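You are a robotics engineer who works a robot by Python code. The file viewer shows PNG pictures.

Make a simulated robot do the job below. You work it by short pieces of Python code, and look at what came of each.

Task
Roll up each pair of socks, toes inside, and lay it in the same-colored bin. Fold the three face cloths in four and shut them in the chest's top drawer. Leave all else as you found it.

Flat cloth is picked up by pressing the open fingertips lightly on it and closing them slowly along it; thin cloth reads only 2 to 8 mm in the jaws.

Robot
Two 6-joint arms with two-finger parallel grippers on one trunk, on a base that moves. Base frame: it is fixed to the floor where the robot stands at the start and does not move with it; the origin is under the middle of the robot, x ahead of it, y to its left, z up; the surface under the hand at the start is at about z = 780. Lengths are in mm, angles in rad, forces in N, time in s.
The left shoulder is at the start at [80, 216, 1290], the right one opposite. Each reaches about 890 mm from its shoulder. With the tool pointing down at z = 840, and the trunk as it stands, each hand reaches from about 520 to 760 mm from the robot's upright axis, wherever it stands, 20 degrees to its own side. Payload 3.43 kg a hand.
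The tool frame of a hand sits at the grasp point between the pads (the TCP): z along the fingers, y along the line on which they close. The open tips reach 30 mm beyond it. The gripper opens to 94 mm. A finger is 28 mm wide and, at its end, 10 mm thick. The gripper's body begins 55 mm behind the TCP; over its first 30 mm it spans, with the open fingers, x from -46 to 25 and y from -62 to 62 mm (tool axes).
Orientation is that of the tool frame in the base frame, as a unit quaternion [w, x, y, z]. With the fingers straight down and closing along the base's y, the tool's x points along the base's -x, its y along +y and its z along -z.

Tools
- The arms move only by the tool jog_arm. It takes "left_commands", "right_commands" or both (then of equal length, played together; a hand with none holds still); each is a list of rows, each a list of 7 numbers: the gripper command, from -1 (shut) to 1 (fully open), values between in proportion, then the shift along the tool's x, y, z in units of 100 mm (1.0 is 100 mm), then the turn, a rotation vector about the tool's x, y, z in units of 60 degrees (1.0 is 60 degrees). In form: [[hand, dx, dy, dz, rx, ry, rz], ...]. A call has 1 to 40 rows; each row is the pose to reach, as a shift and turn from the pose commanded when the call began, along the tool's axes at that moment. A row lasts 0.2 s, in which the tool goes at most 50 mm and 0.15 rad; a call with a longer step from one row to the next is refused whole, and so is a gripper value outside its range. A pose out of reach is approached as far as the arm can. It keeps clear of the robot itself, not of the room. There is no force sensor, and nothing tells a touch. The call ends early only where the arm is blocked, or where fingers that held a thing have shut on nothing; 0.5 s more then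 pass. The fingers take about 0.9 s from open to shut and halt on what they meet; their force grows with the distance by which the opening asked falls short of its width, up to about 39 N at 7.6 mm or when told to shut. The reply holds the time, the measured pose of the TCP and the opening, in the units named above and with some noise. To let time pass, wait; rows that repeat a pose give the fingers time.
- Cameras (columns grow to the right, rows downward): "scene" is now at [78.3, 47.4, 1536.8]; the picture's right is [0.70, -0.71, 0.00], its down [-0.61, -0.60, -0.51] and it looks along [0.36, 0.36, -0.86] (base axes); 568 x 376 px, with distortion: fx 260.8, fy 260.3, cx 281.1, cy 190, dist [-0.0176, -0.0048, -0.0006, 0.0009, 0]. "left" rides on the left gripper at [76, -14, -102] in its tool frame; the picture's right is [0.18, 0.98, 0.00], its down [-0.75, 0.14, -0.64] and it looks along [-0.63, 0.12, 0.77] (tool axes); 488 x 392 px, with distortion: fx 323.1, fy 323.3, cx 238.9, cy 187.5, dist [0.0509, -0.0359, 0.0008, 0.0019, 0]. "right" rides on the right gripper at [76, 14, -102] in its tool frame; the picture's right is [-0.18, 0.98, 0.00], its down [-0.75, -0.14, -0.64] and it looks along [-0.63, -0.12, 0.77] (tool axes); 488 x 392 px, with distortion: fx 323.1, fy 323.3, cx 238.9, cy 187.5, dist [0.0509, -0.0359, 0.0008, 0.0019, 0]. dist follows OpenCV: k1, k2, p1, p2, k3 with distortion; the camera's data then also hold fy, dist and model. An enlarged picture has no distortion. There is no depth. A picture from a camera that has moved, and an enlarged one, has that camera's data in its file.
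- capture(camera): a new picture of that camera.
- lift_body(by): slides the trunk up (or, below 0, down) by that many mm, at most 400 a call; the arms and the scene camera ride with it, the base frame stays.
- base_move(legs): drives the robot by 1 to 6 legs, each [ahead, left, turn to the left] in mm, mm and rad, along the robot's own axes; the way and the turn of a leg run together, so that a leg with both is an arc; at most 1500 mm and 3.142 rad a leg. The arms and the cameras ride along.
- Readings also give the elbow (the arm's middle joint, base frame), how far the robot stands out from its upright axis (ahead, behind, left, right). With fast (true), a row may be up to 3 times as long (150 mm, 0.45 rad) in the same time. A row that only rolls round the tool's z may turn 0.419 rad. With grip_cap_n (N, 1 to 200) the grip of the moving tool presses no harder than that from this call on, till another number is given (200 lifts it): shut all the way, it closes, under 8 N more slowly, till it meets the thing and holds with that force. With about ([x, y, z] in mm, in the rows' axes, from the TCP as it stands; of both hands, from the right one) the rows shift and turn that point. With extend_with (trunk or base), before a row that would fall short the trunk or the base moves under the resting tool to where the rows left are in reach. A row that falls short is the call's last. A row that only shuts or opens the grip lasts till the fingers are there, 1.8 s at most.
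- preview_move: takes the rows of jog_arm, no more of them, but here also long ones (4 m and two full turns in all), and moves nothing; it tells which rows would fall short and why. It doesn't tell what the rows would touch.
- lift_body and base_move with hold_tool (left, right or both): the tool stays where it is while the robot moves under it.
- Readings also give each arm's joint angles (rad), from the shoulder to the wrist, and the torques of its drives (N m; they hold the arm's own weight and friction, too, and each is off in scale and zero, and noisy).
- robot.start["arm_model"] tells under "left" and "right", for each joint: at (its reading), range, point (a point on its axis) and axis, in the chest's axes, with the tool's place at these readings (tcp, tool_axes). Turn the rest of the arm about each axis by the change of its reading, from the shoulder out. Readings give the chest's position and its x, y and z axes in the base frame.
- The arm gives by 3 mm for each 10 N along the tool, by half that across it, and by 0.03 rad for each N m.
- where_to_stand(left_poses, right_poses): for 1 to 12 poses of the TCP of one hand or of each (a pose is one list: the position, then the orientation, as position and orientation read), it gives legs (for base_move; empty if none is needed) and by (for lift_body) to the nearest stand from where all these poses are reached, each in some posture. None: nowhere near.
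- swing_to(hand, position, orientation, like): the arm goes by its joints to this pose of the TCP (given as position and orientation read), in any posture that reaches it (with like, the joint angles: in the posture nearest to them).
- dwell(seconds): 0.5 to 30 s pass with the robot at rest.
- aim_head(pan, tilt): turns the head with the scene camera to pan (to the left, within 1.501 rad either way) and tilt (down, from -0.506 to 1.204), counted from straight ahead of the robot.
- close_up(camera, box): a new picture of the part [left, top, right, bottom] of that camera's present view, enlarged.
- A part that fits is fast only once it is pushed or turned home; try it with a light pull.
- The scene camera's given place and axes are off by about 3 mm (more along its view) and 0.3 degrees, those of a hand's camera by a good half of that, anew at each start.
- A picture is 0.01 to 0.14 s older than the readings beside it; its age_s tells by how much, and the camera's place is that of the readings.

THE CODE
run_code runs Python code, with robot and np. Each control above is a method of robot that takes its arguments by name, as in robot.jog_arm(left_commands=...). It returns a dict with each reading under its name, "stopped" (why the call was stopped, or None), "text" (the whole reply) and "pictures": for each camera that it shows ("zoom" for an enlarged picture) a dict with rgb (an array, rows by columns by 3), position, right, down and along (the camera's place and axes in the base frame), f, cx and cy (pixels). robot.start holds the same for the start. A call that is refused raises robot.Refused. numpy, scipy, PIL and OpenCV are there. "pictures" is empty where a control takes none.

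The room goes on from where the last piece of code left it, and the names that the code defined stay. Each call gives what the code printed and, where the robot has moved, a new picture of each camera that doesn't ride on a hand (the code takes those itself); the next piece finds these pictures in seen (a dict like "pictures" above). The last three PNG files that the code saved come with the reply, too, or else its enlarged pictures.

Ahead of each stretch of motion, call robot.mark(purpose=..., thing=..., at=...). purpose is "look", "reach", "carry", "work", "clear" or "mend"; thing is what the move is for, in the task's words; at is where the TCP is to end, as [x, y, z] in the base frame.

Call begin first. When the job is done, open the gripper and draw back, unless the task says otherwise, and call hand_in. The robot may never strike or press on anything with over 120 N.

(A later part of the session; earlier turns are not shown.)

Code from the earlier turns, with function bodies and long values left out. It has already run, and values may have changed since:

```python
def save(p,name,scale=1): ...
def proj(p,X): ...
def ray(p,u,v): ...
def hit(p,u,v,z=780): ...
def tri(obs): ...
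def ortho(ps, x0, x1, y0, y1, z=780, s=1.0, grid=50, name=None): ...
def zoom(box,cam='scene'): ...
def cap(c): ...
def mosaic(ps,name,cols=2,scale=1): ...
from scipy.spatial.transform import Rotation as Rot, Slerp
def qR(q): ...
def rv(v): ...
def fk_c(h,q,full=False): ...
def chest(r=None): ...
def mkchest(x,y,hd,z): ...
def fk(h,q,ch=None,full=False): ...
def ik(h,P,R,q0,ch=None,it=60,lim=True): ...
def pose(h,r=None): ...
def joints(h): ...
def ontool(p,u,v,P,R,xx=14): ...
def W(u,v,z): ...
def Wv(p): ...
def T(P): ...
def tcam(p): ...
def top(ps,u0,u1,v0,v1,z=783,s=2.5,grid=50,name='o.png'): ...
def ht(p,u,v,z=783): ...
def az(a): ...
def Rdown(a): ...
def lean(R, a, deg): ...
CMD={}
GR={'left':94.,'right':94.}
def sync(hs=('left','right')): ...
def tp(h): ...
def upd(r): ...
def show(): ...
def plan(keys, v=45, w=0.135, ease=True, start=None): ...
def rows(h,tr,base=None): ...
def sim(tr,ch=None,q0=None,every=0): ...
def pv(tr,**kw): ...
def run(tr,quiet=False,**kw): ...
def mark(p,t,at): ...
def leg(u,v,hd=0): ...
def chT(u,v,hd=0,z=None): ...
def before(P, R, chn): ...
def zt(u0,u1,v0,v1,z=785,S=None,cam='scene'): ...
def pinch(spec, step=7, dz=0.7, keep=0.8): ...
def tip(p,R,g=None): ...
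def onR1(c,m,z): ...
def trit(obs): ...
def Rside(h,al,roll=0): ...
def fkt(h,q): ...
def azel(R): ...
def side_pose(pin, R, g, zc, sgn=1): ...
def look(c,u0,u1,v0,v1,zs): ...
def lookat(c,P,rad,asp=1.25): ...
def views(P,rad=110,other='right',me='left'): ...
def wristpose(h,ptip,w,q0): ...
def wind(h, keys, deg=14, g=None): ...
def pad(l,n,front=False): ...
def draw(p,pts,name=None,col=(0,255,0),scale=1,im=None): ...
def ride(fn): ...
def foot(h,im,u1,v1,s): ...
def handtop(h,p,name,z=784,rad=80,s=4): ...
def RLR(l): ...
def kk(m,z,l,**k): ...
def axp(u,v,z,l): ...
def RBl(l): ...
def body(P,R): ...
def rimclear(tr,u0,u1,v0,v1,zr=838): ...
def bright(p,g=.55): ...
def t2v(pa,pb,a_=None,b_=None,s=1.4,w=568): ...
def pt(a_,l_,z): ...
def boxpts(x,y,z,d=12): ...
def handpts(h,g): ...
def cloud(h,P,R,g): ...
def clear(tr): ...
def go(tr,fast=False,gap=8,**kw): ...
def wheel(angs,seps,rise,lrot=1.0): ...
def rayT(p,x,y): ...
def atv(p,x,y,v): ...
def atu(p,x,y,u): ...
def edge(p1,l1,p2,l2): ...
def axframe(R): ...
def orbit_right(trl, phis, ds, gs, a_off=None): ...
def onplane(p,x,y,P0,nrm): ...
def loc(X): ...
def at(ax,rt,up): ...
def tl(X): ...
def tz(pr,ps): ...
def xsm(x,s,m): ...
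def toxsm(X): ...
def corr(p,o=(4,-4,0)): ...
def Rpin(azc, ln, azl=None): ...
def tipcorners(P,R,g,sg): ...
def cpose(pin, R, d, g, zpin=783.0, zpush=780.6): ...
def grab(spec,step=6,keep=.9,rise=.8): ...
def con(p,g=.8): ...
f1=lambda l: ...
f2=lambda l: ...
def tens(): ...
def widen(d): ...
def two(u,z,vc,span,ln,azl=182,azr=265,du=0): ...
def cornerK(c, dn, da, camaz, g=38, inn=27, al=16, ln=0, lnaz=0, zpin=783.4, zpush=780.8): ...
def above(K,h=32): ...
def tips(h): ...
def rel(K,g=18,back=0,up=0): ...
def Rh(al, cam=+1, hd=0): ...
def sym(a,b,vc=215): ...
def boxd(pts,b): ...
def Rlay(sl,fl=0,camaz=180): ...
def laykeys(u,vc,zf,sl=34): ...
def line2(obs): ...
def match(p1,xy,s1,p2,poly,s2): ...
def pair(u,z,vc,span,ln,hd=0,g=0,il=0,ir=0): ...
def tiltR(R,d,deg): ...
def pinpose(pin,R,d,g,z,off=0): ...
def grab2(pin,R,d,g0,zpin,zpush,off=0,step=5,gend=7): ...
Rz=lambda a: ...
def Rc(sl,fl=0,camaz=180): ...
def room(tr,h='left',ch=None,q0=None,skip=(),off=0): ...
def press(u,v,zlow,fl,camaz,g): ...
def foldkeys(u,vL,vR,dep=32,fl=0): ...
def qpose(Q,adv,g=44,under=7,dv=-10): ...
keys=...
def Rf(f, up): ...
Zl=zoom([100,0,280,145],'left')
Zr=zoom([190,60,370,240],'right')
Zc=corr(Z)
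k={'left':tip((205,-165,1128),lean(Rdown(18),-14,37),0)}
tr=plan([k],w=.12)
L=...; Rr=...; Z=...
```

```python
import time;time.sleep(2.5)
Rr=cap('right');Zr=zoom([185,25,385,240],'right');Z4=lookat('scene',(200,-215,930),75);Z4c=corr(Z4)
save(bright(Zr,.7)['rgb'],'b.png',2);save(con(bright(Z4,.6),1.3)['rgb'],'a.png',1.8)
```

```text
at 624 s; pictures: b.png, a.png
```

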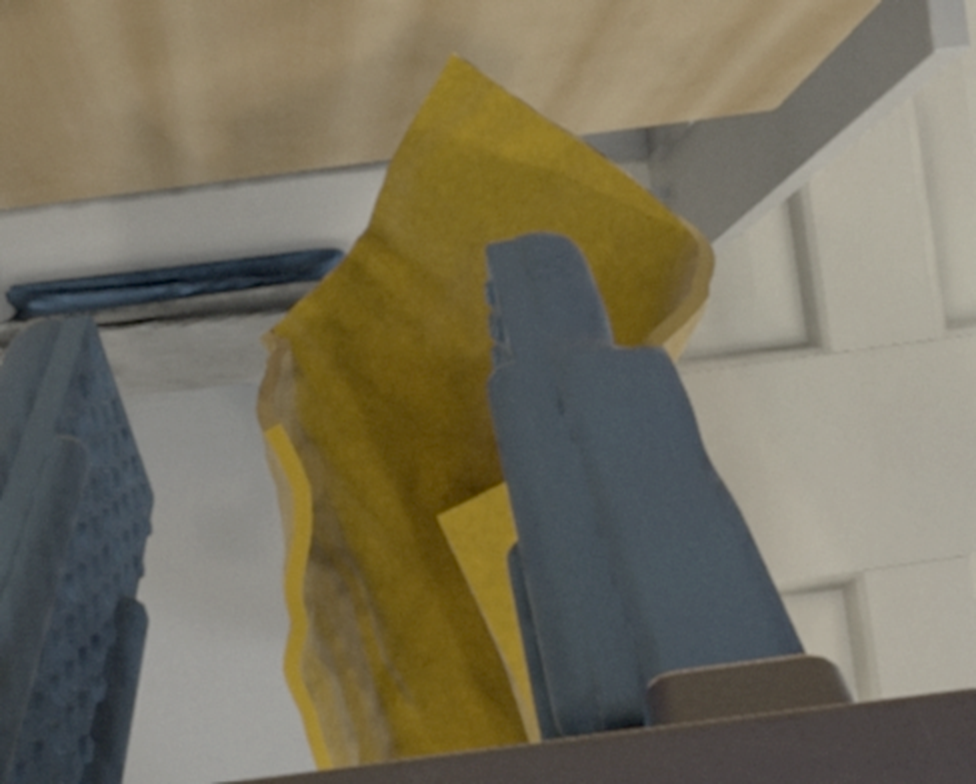

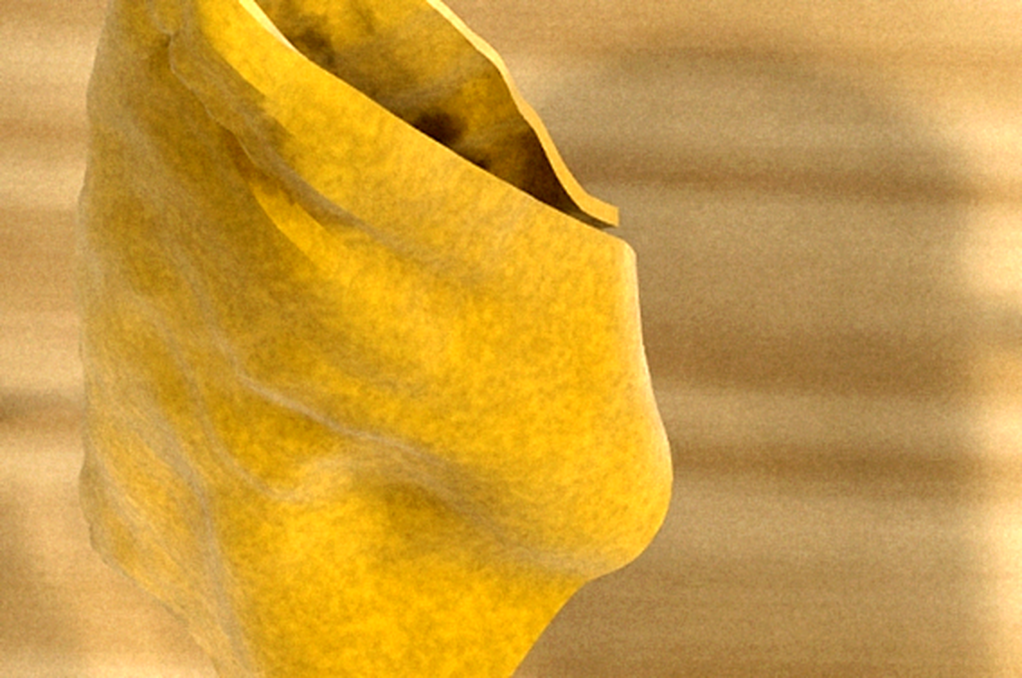

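```python
import inspect, time
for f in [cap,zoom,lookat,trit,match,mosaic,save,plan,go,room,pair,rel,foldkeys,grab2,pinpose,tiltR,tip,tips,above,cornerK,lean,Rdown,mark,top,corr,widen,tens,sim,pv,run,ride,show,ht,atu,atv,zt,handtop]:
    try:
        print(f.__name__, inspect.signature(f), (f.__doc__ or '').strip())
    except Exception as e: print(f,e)
show()
ps=cap('scene'); pr=cap('right'); pl=cap('left')
save(ps['rgb'],'a.png',2); save(pr['rgb'],'b.png',2); save(pl['rgb'],'c.png',2)
```

```text
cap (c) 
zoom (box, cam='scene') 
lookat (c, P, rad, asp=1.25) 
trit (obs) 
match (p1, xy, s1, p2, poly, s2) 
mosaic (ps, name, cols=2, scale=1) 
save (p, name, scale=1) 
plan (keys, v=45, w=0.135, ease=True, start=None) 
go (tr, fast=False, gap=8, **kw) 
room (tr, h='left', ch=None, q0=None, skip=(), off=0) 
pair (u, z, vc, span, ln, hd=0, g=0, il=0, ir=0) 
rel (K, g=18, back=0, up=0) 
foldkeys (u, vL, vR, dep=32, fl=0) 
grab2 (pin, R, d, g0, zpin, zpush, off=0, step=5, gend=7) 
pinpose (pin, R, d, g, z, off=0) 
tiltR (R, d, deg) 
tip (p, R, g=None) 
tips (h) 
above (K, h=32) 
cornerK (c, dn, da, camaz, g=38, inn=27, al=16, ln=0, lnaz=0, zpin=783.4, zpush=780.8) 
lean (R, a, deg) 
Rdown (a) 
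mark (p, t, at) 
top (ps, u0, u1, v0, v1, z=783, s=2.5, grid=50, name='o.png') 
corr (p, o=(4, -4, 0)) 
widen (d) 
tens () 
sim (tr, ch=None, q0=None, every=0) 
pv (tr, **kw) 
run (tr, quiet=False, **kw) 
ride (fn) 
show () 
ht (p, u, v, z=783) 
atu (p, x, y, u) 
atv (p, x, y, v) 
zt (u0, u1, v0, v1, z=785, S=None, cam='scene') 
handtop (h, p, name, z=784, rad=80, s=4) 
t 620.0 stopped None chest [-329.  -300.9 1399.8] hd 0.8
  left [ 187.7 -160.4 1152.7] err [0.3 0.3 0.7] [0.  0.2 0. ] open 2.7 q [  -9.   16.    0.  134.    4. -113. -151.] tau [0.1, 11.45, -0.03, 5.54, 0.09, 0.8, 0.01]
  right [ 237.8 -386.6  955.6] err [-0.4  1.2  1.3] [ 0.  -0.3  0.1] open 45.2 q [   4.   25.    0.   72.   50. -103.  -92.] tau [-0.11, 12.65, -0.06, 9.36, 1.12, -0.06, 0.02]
at 624 s; pictures: a.png, b.png, c.png
```

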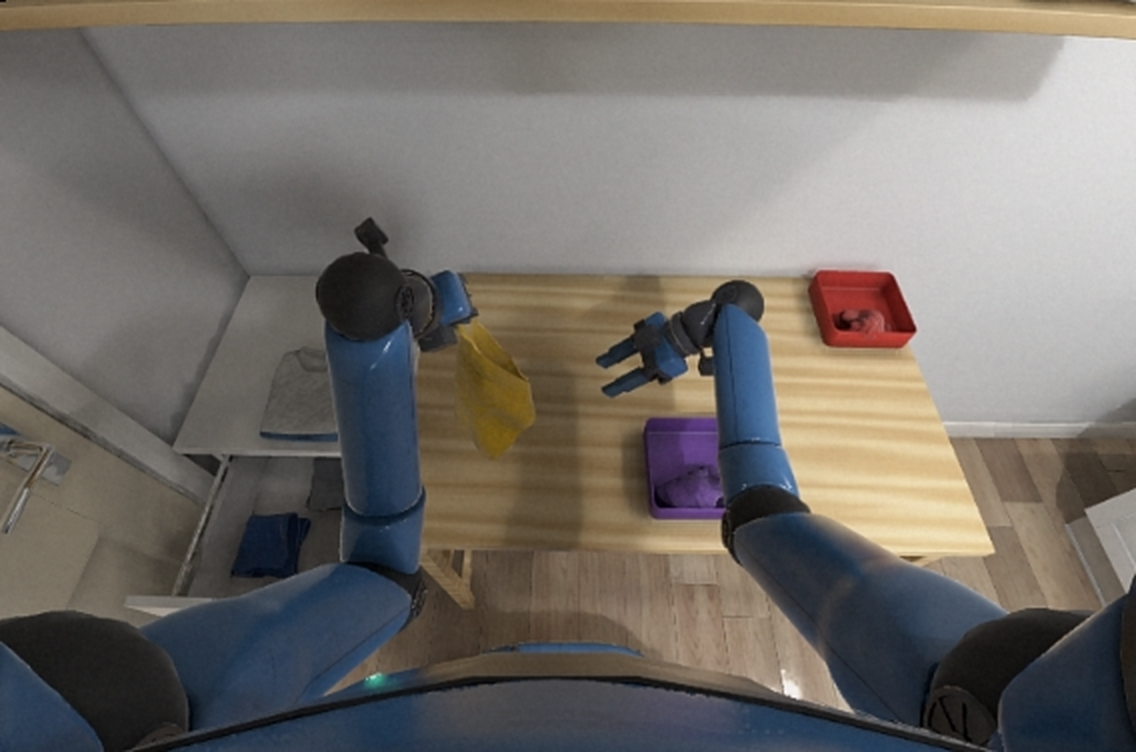

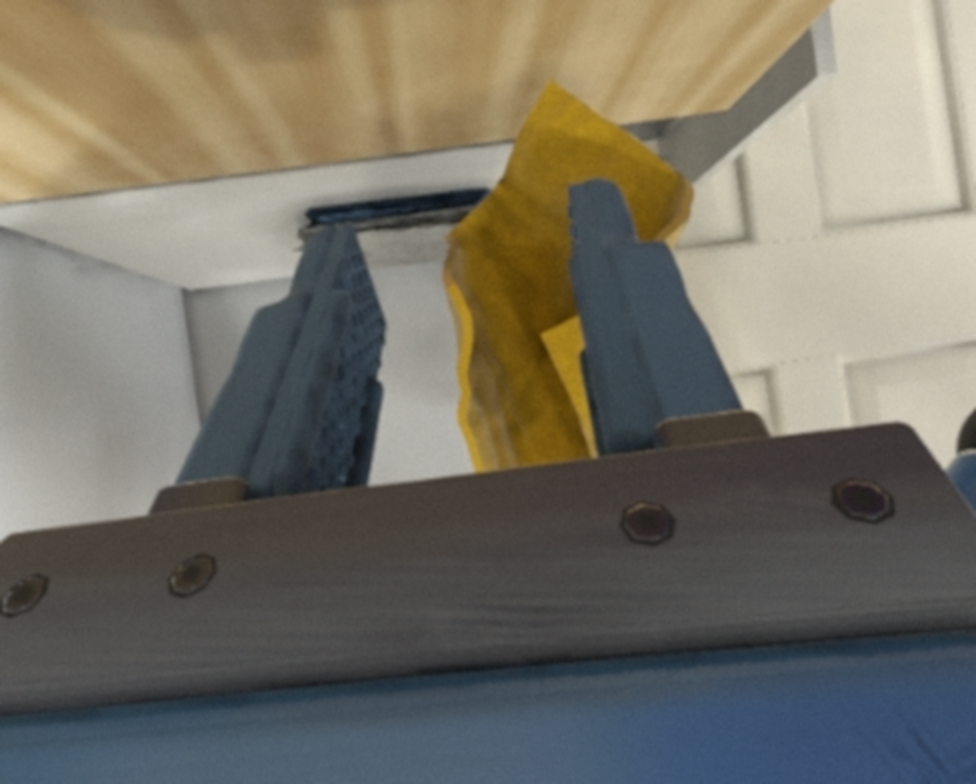

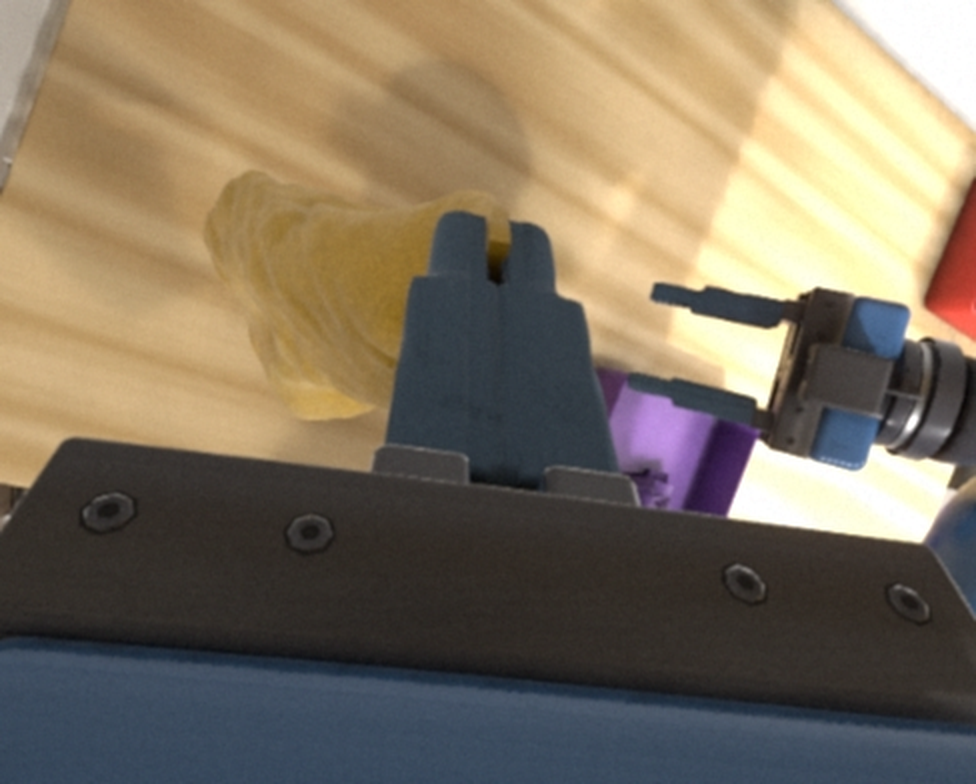

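```python
Zs=lookat('scene',(200,-175,940),150,asp=1.25)
Zr2=lookat('right',(200,-175,890),130)
print(Zs['rgb'].shape,Zr2['rgb'].shape)
save(bright(Zs['rgb']) if False else Zs['rgb'],'a.png',2); save(Zr2['rgb'],'b.png',2)
print(T(Zs['position']),T(Zr2['position']))
```

```text
(377, 568, 3) (392, 488, 3)
[-229.4 -299.4 1648.6] [ 241.  -515.3  964. ]
at 624 s; pictures: a.png, b.png
```

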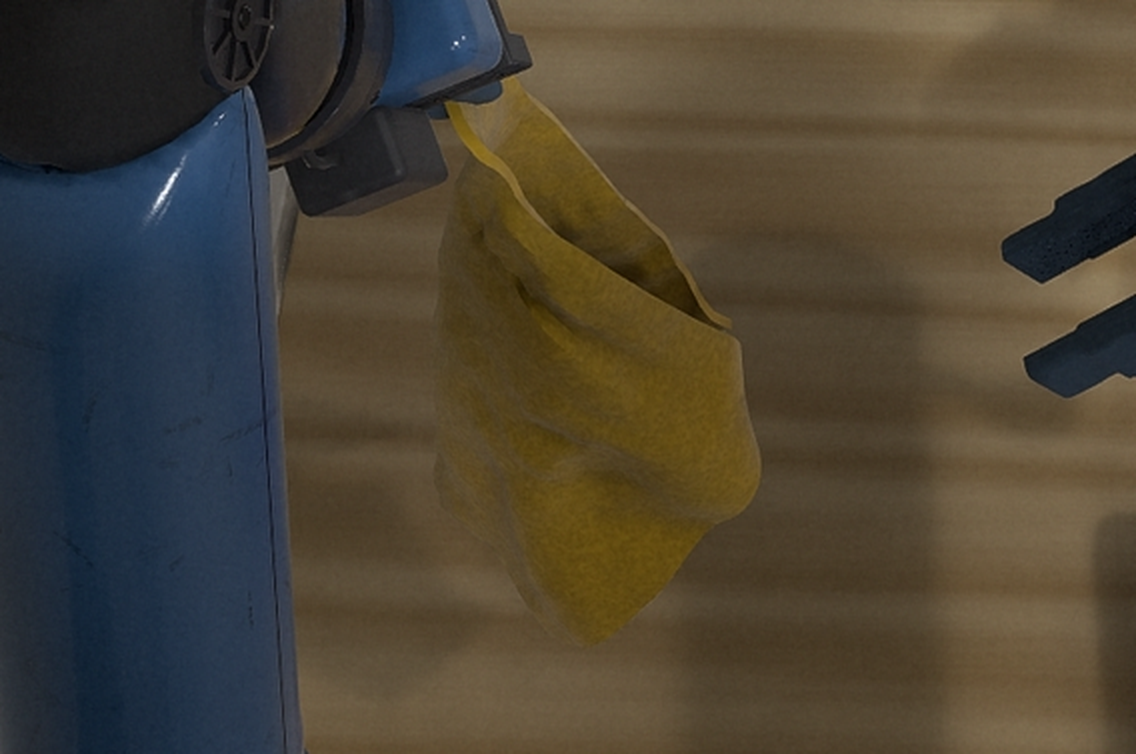

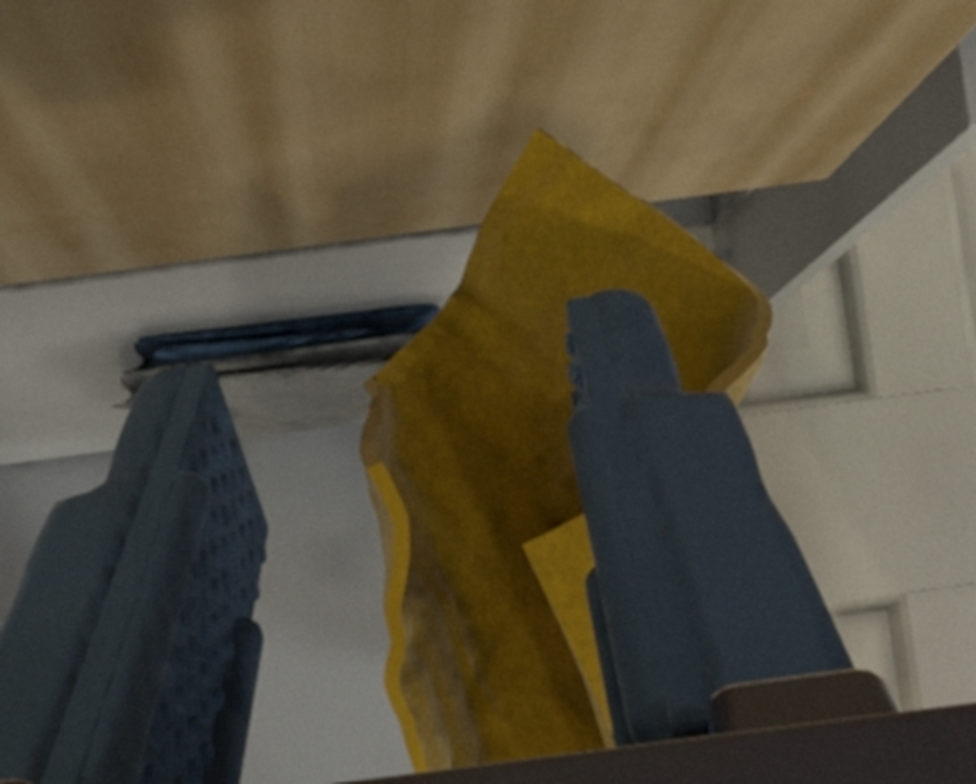

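```python
for n,a,b in [('Q',(731,322),(372,468)),('S',(738,340),(524,545)),('tail',(597,645),(541,128)),('bend',(760,480),(770,320))]:
    r=trit([(Zs,a[0]/2,a[1]/2),(Zr2,b[0]/2,b[1]/2)])
    print(n,r)
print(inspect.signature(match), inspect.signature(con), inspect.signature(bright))
try:
    print(match(Zr2,(524,545),2,Zs,[(450,105),(500,165),(540,225),(620,280),(738,340),(750,410),(760,480)],2))
except Exception as e: print(e)
try:
    print(match(Zr2,(372,468),2,Zs,[(510,80),(600,170),(665,235),(700,295),(731,322)],2))
except Exception as e: print(e)
print(tips('left'),tips('right'))
```

```text
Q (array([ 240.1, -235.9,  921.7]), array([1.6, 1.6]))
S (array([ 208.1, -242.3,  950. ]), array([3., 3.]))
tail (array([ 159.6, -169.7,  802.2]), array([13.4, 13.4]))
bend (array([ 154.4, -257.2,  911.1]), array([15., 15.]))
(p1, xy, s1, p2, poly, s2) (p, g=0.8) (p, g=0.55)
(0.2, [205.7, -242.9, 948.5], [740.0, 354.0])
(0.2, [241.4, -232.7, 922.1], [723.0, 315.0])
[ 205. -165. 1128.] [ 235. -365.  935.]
at 624 s; pictures: none, as the robot has not moved
```

```python
polyS=[(450,105),(500,165),(540,225),(620,280),(738,340)]
polyS2=[(738,340),(750,410),(760,480),(745,512),(715,525),(660,590),(597,645)]
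polyQ=[(510,80),(600,170),(665,235),(700,295),(731,322)]
for xy in [(524,545),(546,600),(577,680),(603,745)]:
    print('SP',xy,match(Zr2,xy,2,Zs,polyS,2))
for xy in [(524,545),(585,515),(738,402),(770,320),(660,210)]:
    print('ST',xy,match(Zr2,xy,2,Zs,polyS2,2))
for xy in [(372,468),(398,540),(392,610),(394,680),(418,765)]:
    print('QP',xy,match(Zr2,xy,2,Zs,polyQ,2))
Zl=lookat('left',(200,-200,930),110); save(bright(Zl['rgb']) if False else Zl['rgb'],'c.png',2)
Zs2=lookat('scene',(210,-232,950),60); save(Zs2['rgb'],'a.png',2)
Zr3=lookat('right',(215,-240,945),55); save(Zr3['rgb'],'b.png',2)
```

```text
SP (524, 545) (6.0, [208.1, -242.3, 950.0], [738.0, 340.0])
SP (546, 600) (1.2, [202.4, -243.0, 963.4], [738.0, 340.0])
SP (577, 680) (0.0, [195.5, -234.1, 985.1], [711.0, 326.0])
SP (603, 745) (0.2, [189.4, -224.5, 1004.5], [681.0, 311.0])
ST (524, 545) (0.2, [205.7, -242.9, 948.5], [740.0, 354.0])
ST (585, 515) (0.2, [189.5, -246.3, 943.1], [748.0, 397.0])
ST (738, 402) (0.2, [141.3, -230.5, 917.3], [705.0, 537.0])
ST (770, 320) (0.0, [116.3, -196.2, 888.4], [620.0, 625.0])
ST (660, 210) (0.0, [148.3, -207.8, 855.2], [661.0, 588.0])
QP (372, 468) (0.2, [241.4, -232.7, 922.1], [723.0, 315.0])
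QP (398, 540) (0.2, [237.1, -225.9, 941.4], [703.0, 298.0])
QP (392, 610) (0.2, [241.4, -218.1, 960.0], [681.0, 263.0])
QP (394, 680) (0.2, [243.5, -211.2, 979.6], [660.0, 230.0])
QP (418, 765) (0.2, [240.1, -200.9, 1005.9], [627.0, 197.0])
at 624 s; pictures: c.png, a.png, b.png
```

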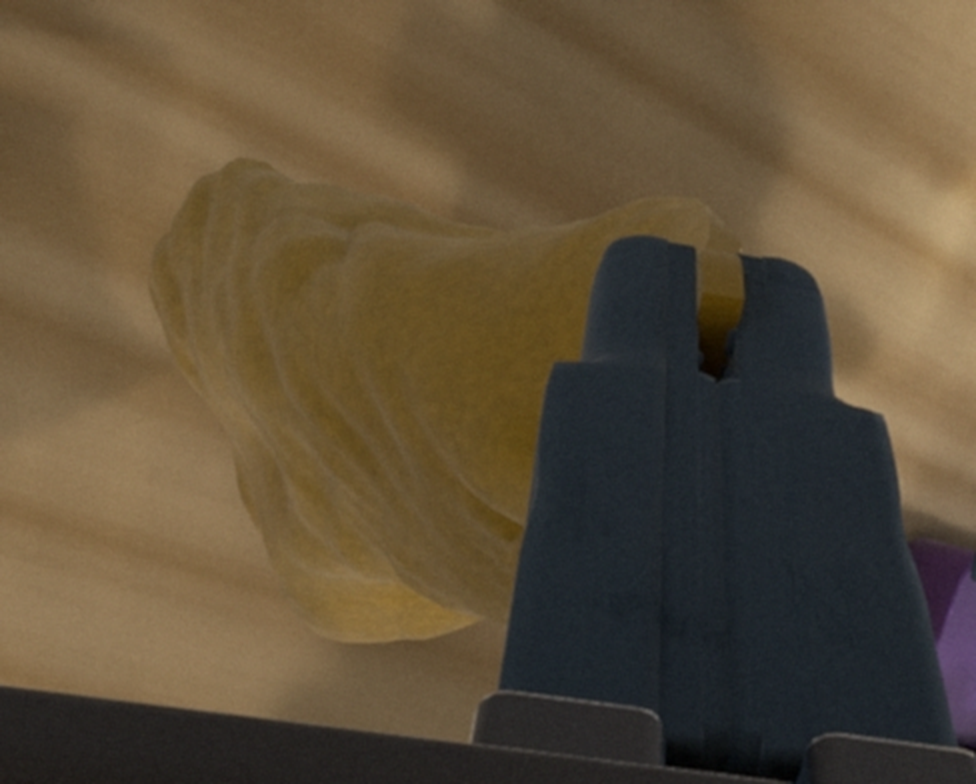

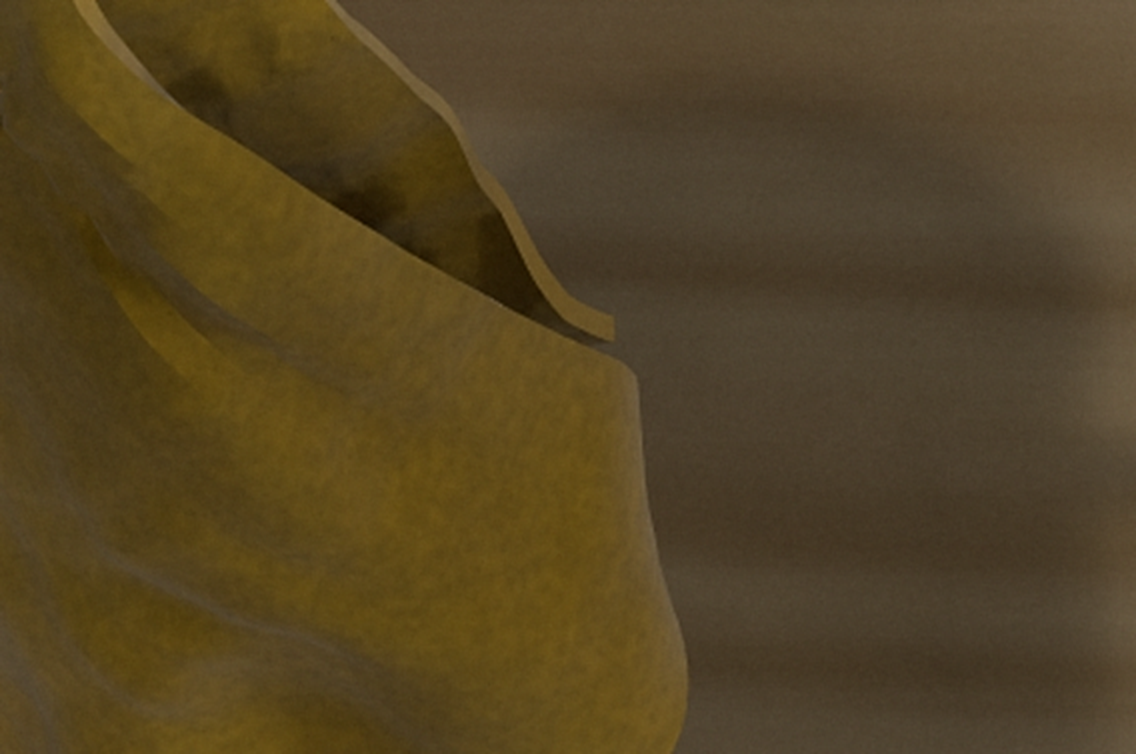

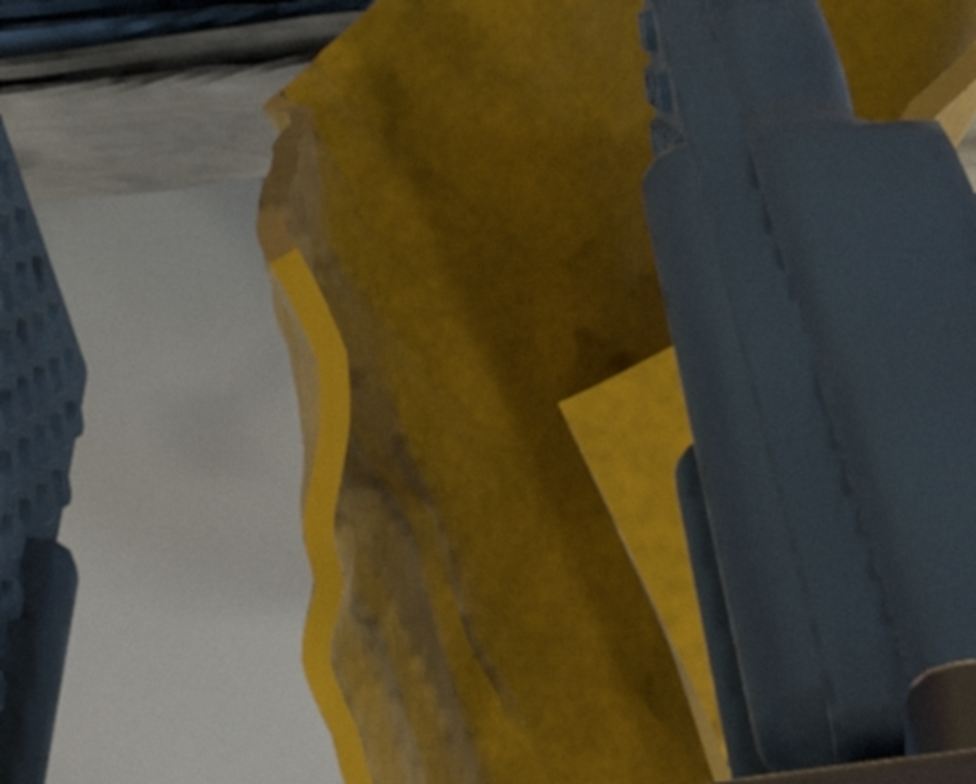

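```python
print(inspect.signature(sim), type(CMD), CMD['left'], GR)
RL0=CMD['left'][1]
for ln,u,z in [(60,230,1132),(72,250,1135),(72,280,1135),(80,280,1135)]:
    Rn=lean(Rdown(18),-14,ln)
    # in-plane variant
    Rn2=RL0@Rot.from_rotvec([0,np.radians(ln-37),0]).as_matrix()
    print(ln,np.round(Rn.T,2).tolist(),np.round(Rn2.T,2).tolist())
print(np.round(RL0.T,2))
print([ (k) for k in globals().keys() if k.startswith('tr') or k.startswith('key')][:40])
```

```text
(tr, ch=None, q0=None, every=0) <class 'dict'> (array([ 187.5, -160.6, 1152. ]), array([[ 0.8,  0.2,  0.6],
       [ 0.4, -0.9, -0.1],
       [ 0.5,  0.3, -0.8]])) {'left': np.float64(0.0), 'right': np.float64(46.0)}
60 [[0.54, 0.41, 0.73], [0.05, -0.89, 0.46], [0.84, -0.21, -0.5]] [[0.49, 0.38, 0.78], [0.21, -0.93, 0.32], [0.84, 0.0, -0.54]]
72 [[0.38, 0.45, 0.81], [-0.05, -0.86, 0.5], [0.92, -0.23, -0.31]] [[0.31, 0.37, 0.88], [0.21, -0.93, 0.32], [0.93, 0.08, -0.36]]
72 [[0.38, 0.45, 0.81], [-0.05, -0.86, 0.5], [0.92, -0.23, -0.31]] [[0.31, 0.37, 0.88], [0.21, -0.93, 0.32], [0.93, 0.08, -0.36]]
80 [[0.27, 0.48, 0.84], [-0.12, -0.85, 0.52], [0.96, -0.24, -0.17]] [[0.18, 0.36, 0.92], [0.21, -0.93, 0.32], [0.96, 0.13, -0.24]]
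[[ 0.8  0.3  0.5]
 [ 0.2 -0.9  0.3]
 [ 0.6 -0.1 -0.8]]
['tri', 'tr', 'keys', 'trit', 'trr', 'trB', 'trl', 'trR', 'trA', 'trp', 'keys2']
at 624 s; pictures: none, as the robot has not moved
```

```python
print(type(keys)); print(keys if not isinstance(keys,list) else keys[0])
print(type(tr), len(tr)); print(tr[0] if isinstance(tr,list) else {k:(len(v),v[0]) for k,v in tr.items()})
print(tip((205,-165,1128),RL0,0))
print(pair(125,1055,-203,197,27))
```

```text
<class 'list'>
{'right': (array([ 418.8, -470.7, 1001.2]), array([[-0.4,  0.6,  0.7],
       [ 0.8,  0.6,  0. ],
       [-0.4,  0.6, -0.7]]), 0)}
<class 'dict'> 1
{'left': (9, (array([ 160.6, -162.6, 1122.1]), array([[ 0.4,  0.8,  0.5],
       [ 0.9, -0.4, -0.1],
       [ 0.1,  0.5, -0.8]]), np.float64(0.0)))}
(array([ 187.5, -160.6, 1152. ]), array([[ 0.8,  0.2,  0.6],
       [ 0.4, -0.9, -0.1],
       [ 0.5,  0.3, -0.8]]), 0)
{'left': (array([ 111.4, -104.5, 1081.7]), array([[ 0. ,  0.9,  0.5],
       [ 1. , -0. ,  0. ],
       [ 0. ,  0.5, -0.9]]), 0), 'right': (array([ 111.4, -301.5, 1081.7]), array([[-0. , -0.9,  0.5],
       [-1. ,  0. ,  0. ],
       [-0. , -0.5, -0.9]]), 0)}
at 624 s; pictures: none, as the robot has not moved
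```

```python
def ry(R,deg): return R@Rot.from_rotvec([0,np.radians(deg),0]).as_matrix()
for dl,u in [(35,240),(35,265),(42,265)]:
    Rn=ry(RL0,dl)
    tr=plan([{'left':tip((u,-165,1133),Rn,0)}],v=25,w=0.08)
    print(dl,u,len(tr['left'])); print(sim(tr)); print(room(tr))
```

```text
35 240 9
left 9 rows; worst 0.0 min [ -21.   -1.    0.  133.  -25. -110. -151.] max [ -10.   14.    0.  136.    2.  -67. -140.] end [ -21.   -1.    0.  133.  -25.  -67. -140.] elbow zmin 1037
{'left': array([-0.4, -0. ,  0. ,  2.3, -0.4, -1.2, -2.4])}
hand {}
forearm {}
248
35 265 9
left 9 rows; worst 0.0 min [ -19.    2.    0.  129.  -24. -110. -151.] max [ -10.   14.    0.  135.    2.  -66. -141.] end [ -19.    2.    0.  129.  -24.  -66. -141.] elbow zmin 1039
{'left': array([-0.3,  0. ,  0. ,  2.2, -0.4, -1.1, -2.5])}
hand {}
forearm {}
248
42 265 11
left 11 rows; worst 0.0 min [ -22.   -1.    0.  126.  -33. -110. -151.] max [ -10.   14.    0.  135.    2.  -57. -133.] end [ -22.   -1.    0.  126.  -33.  -57. -133.] elbow zmin 1037
{'left': array([-0.4, -0. ,  0. ,  2.2, -0.6, -1. , -2.3])}
hand {}
forearm {}
248
at 624 s; pictures: none, as the robot has not moved
```

```python
RL1=ry(RL0,38)
tr=plan([{'left':tip((245,-165,1133),RL1,0)}],v=25,w=0.08)
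mark('work','yellow face cloth',tr['left'][-1][0])
print(room(tr)>8 and go(tr)); show()
Zs=lookat('scene',(215,-180,950),150,asp=1.25); Zr2=lookat('right',(215,-180,890),130)
save(Zs['rgb'],'a.png',2); save(Zr2['rgb'],'b.png',2)
```

```text
hand {}
forearm {}
left 10 rows; worst 0.0 min [ -22.   -2.    0.  131.  -29. -110. -151.] max [ -10.   14.    0.  136.    2.  -63. -137.] end [ -22.   -2.    0.  131.  -29.  -63. -137.] elbow zmin 1037
hand gap min 188 at row 9 lowest {'left': 1099}
every row is in reach
t 626.4 stopped None chest [-329.1 -300.8 1399.8] hd 0.8
  left [ 216.8 -167.8 1142.9] err [0.1 0.2 0.4] [ 0.1 -0.  -0.3] open 2.7 q [ -21.   -2.    0.  131.  -28.  -63. -138.] tau [-0.64, 7.66, -0.02, 7.49, -0.59, 1.27, 0.04]
  right [ 237.7 -386.6  955.6] err [-0.5  1.2  1.3] [ 0.  -0.3  0.1] open 45.2 q [   4.   25.    0.   72.   50. -103.  -92.] tau [-0.06, 12.82, -0.24, 9.55, 1.09, -0.03, 0.05]
True
t 626.4 stopped None chest [-329.1 -300.8 1399.8] hd 0.8
  left [ 216.8 -167.8 1142.9] err [0.1 0.2 0.4] [ 0.1 -0.  -0.3] open 2.7 q [ -21.   -2.    0.  131.  -28.  -63. -138.] tau [-0.64, 7.66, -0.02, 7.49, -0.59, 1.27, 0.04]
  right [ 237.7 -386.6  955.6] err [-0.5  1.2  1.3] [ 0.  -0.3  0.1] open 45.2 q [   4.   25.    0.   72.   50. -103.  -92.] tau [-0.06, 12.82, -0.24, 9.55, 1.09, -0.03, 0.05]
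at 627 s; pictures: scene, a.png, b.png
```

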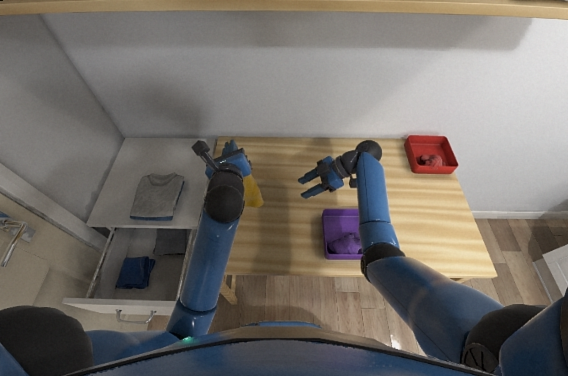

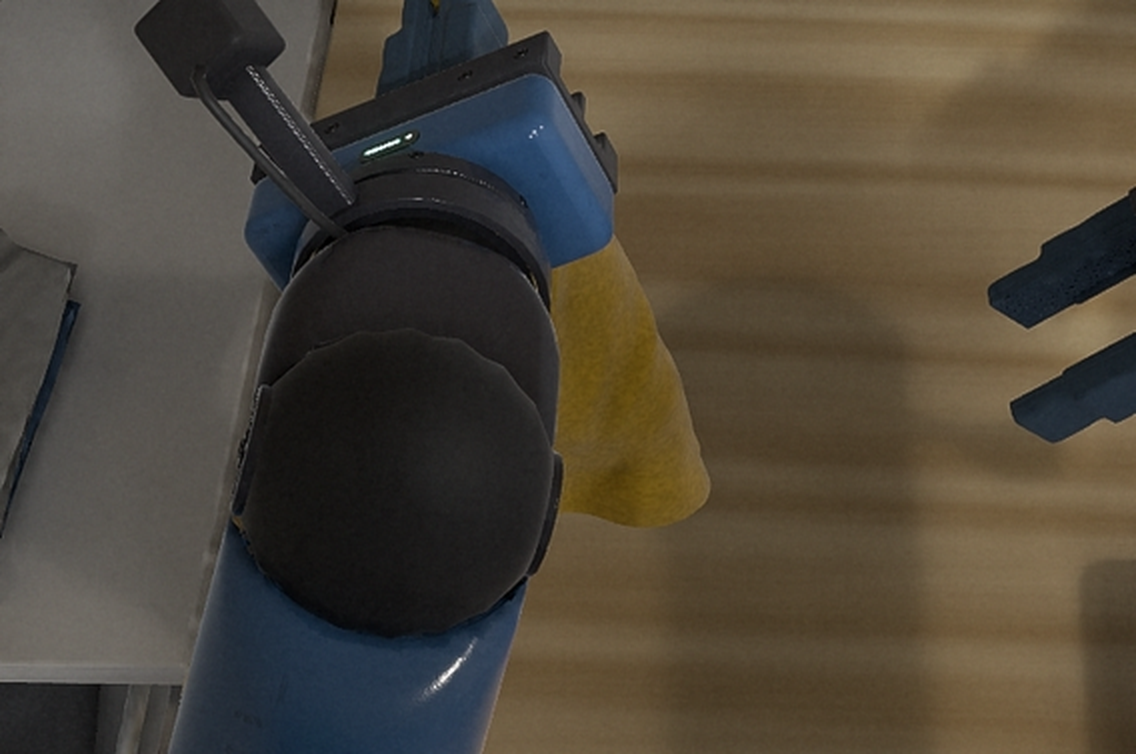

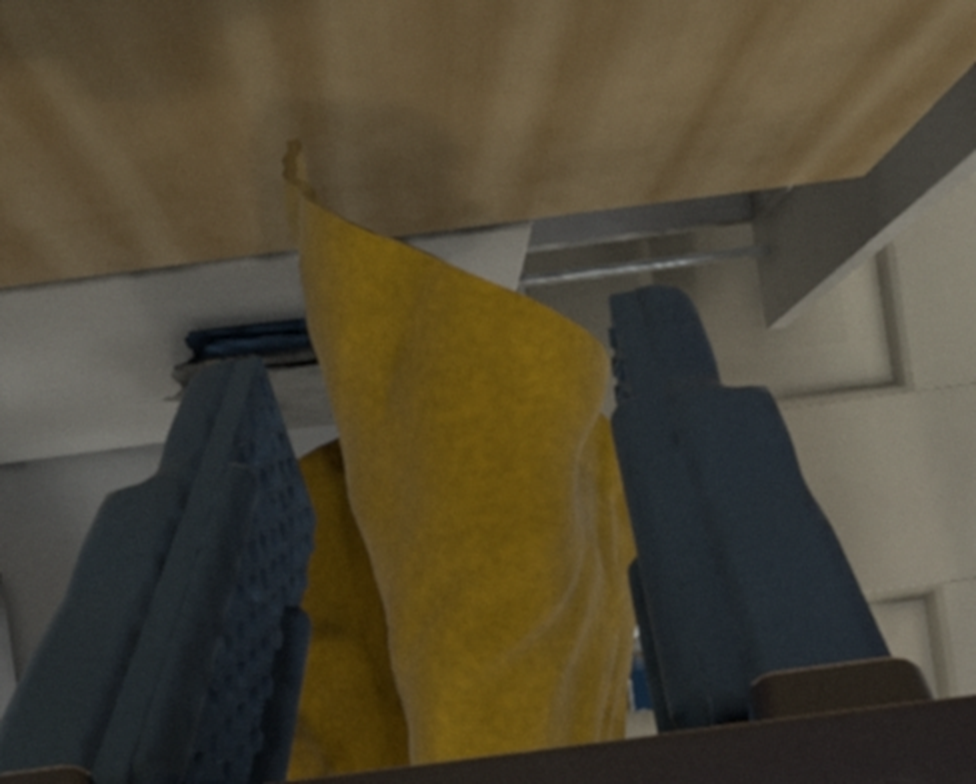

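```python
pr=cap('right'); pl=cap('left'); Zs=lookat('scene',(230,-165,1000),230)
save(con(pr)['rgb'] if isinstance(con(pr),dict) else con(pr),'a.png',2); save(pl['rgb'],'b.png',2); save(Zs['rgb'],'c.png',2)
```

```text
at 630 s; pictures: a.png, b.png, c.png
```

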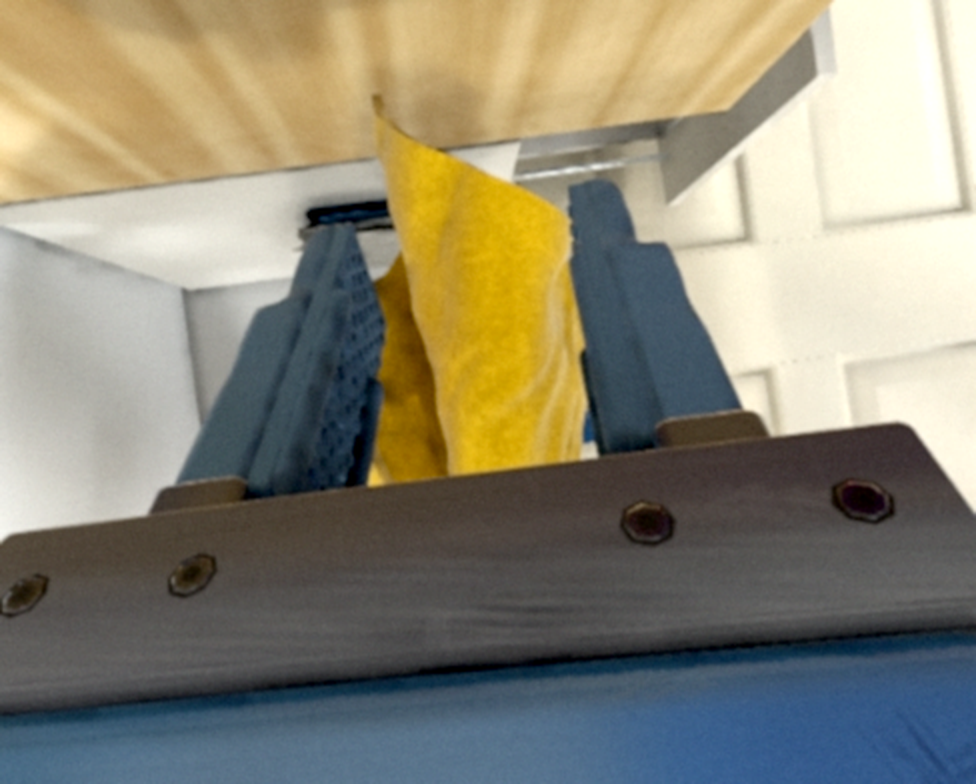

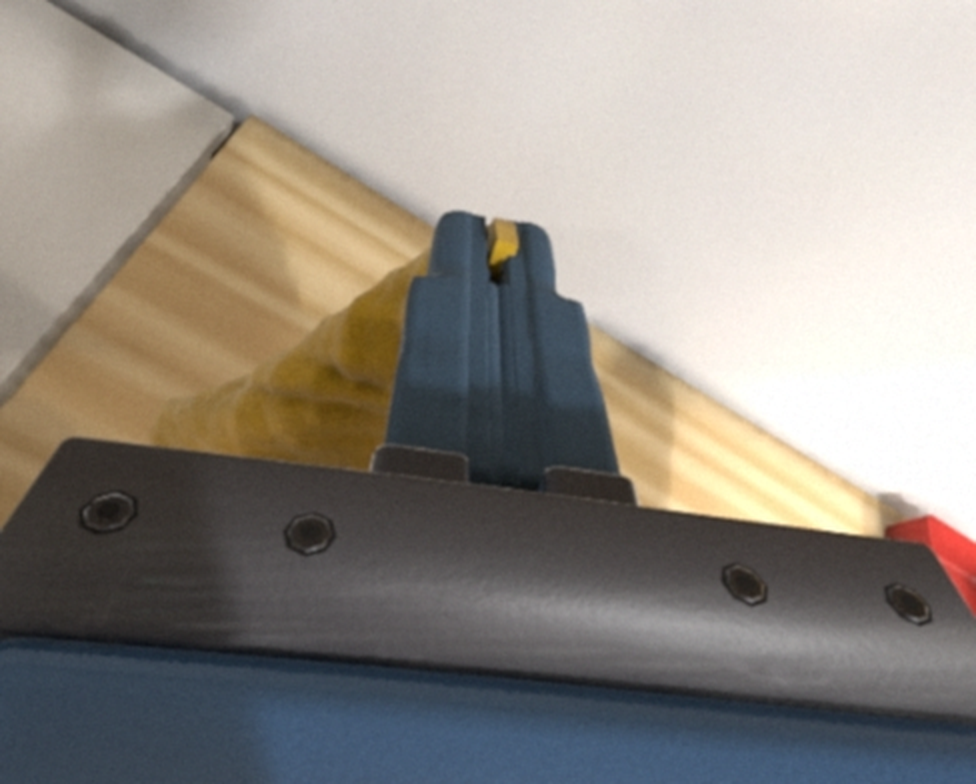

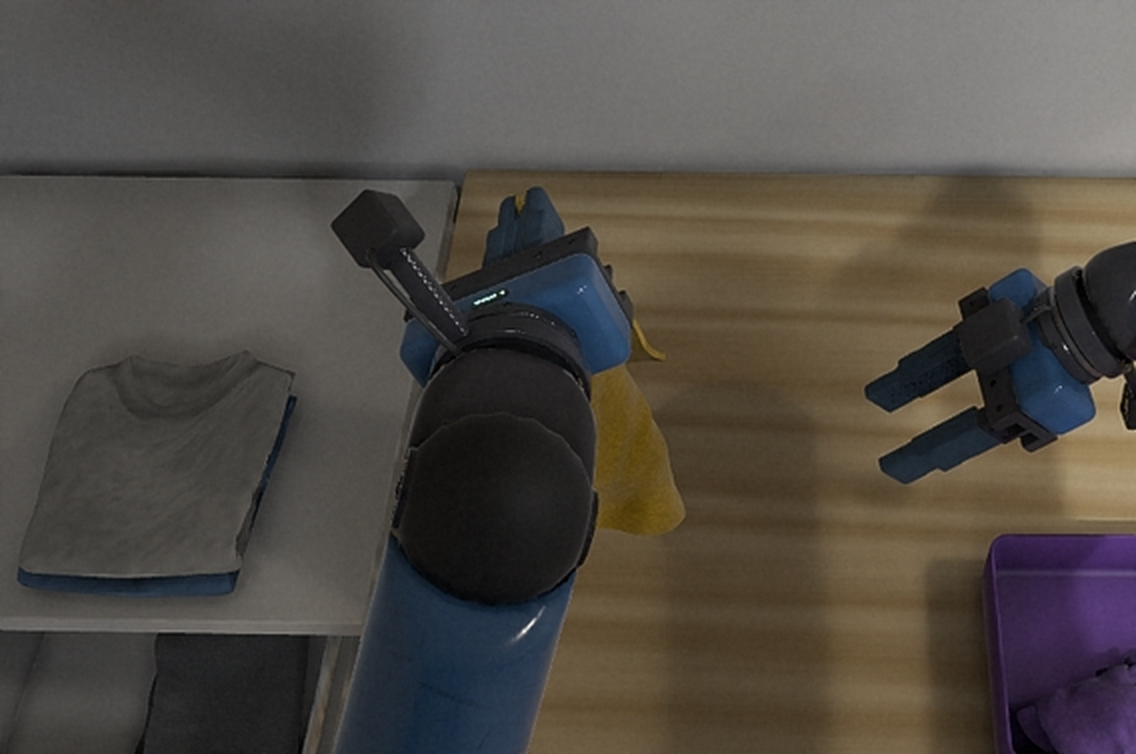

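```python
Zs=lookat('scene',(230,-175,930),130); Zr2=lookat('right',(215,-180,900),130)
Zs['rgb'].shape
save(con(Zs)['rgb'] if isinstance(con(Zs),dict) else con(Zs),'a.png',2); save(con(Zr2)['rgb'] if isinstance(con(Zr2),dict) else con(Zr2),'b.png',2); show()
```

```text
t 626.4 stopped None chest [-329.1 -300.8 1399.8] hd 0.8
  left [ 216.8 -167.8 1142.9] err [0.1 0.2 0.4] [ 0.1 -0.  -0.3] open 2.7 q [ -21.   -2.    0.  131.  -28.  -63. -138.] tau [-0.64, 7.66, -0.02, 7.49, -0.59, 1.27, 0.04]
  right [ 237.7 -386.6  955.6] err [-0.5  1.2  1.3] [ 0.  -0.3  0.1] open 45.2 q [   4.   25.    0.   72.   50. -103.  -92.] tau [-0.06, 12.82, -0.24, 9.55, 1.09, -0.03, 0.05]
at 633 s; pictures: a.png, b.png
```

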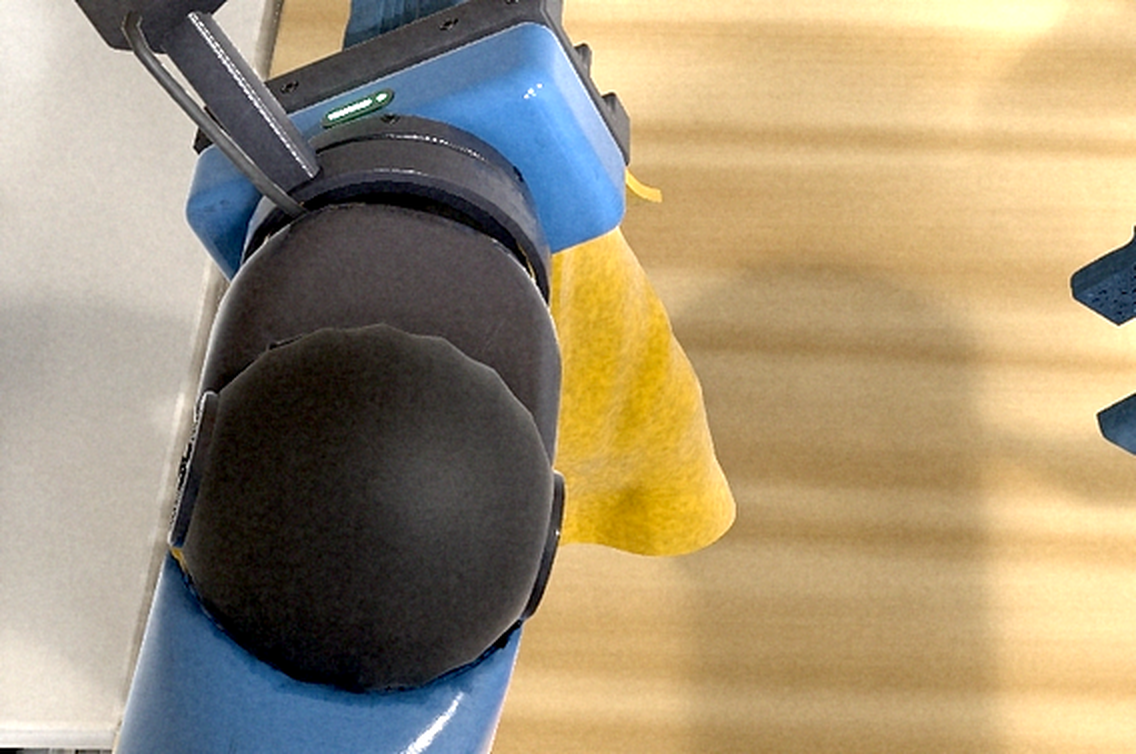

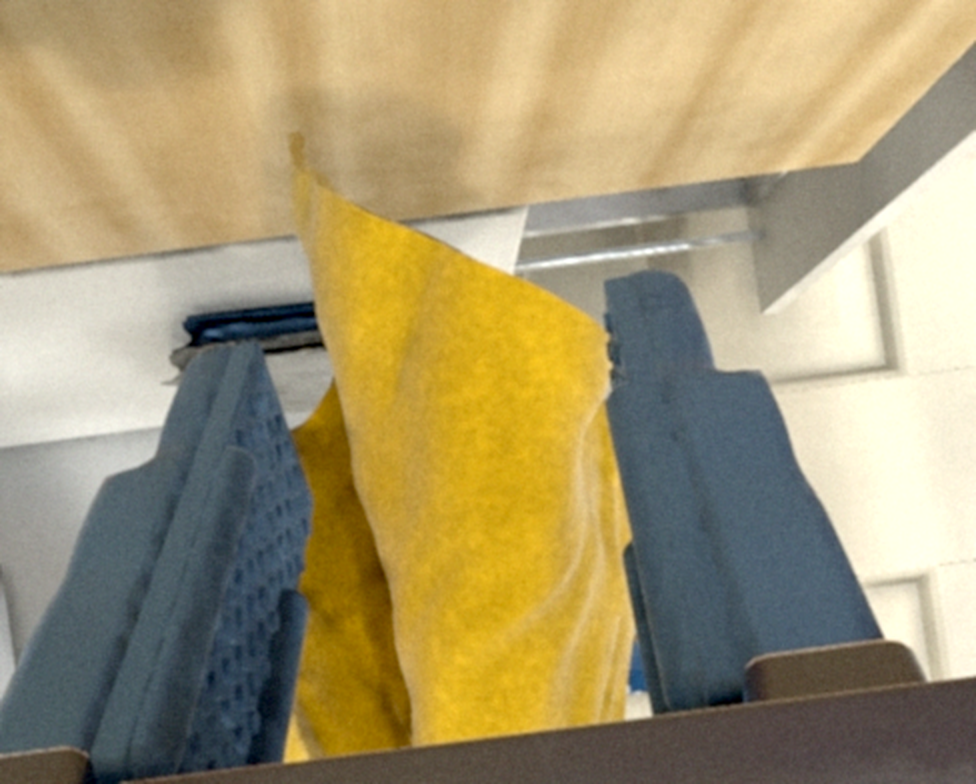

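```python
def rz(R,deg): return R@Rot.from_rotvec([0,0,np.radians(deg)]).as_matrix()
print([np.round(atv(Zs,178/2,555/2,v)) for v in (-50,-70,-90)])
for th in (40,50):
    Rn=rz(RL1,th); print(np.round(Rn.T,2))
    tr=plan([{'left':tip((255,-150,1133),Rn,0)}],v=25,w=0.09)
    print(sim(tr)); print(room(tr))
```

```text
[array([162., -50., 923.]), array([131., -70., 981.]), array([  99.,  -90., 1039.])]
[[ 0.3 -0.3  0.9]
 [-0.  -0.9 -0.3]
 [ 0.9  0.1 -0.3]]
left 9 rows; worst 39.9 min [ -21.   -2.    0.  130.  -29.  -62. -172.] max [ -18.   -1.    0.  131.  -26.  -61. -140.] end [ -18.   -1.    0.  130.  -26.  -61. -172.] elbow zmin 1037
{'left': array([-0.3, -0. ,  0. ,  2.3, -0.4, -1.1, -3. ])}
hand {}
forearm {}
271
[[ 0.3 -0.5  0.8]
 [-0.1 -0.9 -0.5]
 [ 0.9  0.1 -0.3]]
left 11 rows; worst 92.3 min [ -21.   -2.    0.  130.  -29.  -62. -172.] max [ -18.   -1.    0.  131.  -26.  -61. -140.] end [ -18.   -1.    0.  130.  -26.  -61. -172.] elbow zmin 1037
{'left': array([-0.3, -0. ,  0. ,  2.3, -0.4, -1.1, -3. ])}
hand {}
forearm {}
271
at 633 s; pictures: none, as the robot has not moved
```

```python
import io,contextlib
def Rft(azf,down,tilt):
    z=np.array([np.cos(np.radians(azf))*np.cos(np.radians(down)),np.sin(np.radians(azf))*np.cos(np.radians(down)),-np.sin(np.radians(down))])
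    y0=np.array([np.sin(np.radians(azf)),-np.cos(np.radians(azf)),0.]); x0=np.cross(y0,z)
    R=np.c_[x0,y0,z]
    return rz(R,tilt)
print(np.round(Rft(6,19,-20).T,2),np.round(RL1.T,2))
def qend(keys,start=None):
    tr=plan(keys,v=25,w=0.09,start=start)
    b=io.StringIO()
    with contextlib.redirect_stdout(b): sim(tr)
    return b.getvalue().strip()
for azf in (-20,5,25,45):
  for v in (-150,-80):
    for down in (15,):
        print(azf,v,down,qend([{'left':tip((260,v,1133),Rft(azf,down,25),0)}])[-62:])
```

```text
[[ 0.3  0.4  0.9]
 [ 0.2 -0.9  0.3]
 [ 0.9  0.1 -0.3]] [[ 0.3  0.4  0.9]
 [ 0.2 -0.9  0.3]
 [ 0.9  0.1 -0.3]]
-20 -150 15 nd [   1.   -2.    0.  129.   26.  -55. -172.] elbow zmin 1036
-20 -80 15 nd [  14.   -1.    0.  127.   40.  -61. -172.] elbow zmin 1036
5 -150 15 nd [ -18.   -3.    0.  129.  -26.  -55. -172.] elbow zmin 1036
5 -80 15 nd [  -4.   -4.    0.  131.  -10.  -52. -172.] elbow zmin 1036
25 -150 15 nd [ -29.    5.    0.  120.  -55.  -71. -161.] elbow zmin 1037
25 -80 15 nd [ -18.    1.    0.  125.  -45.  -64. -168.] elbow zmin 1037
45 -150 15 nd [ -34.   15.    0.  107.  -71.  -88. -149.] elbow zmin 1037
45 -80 15 nd [ -25.   10.    0.  113.  -66.  -82. -153.] elbow zmin 1037
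at 633 s; pictures: none, as the robot has not moved
```

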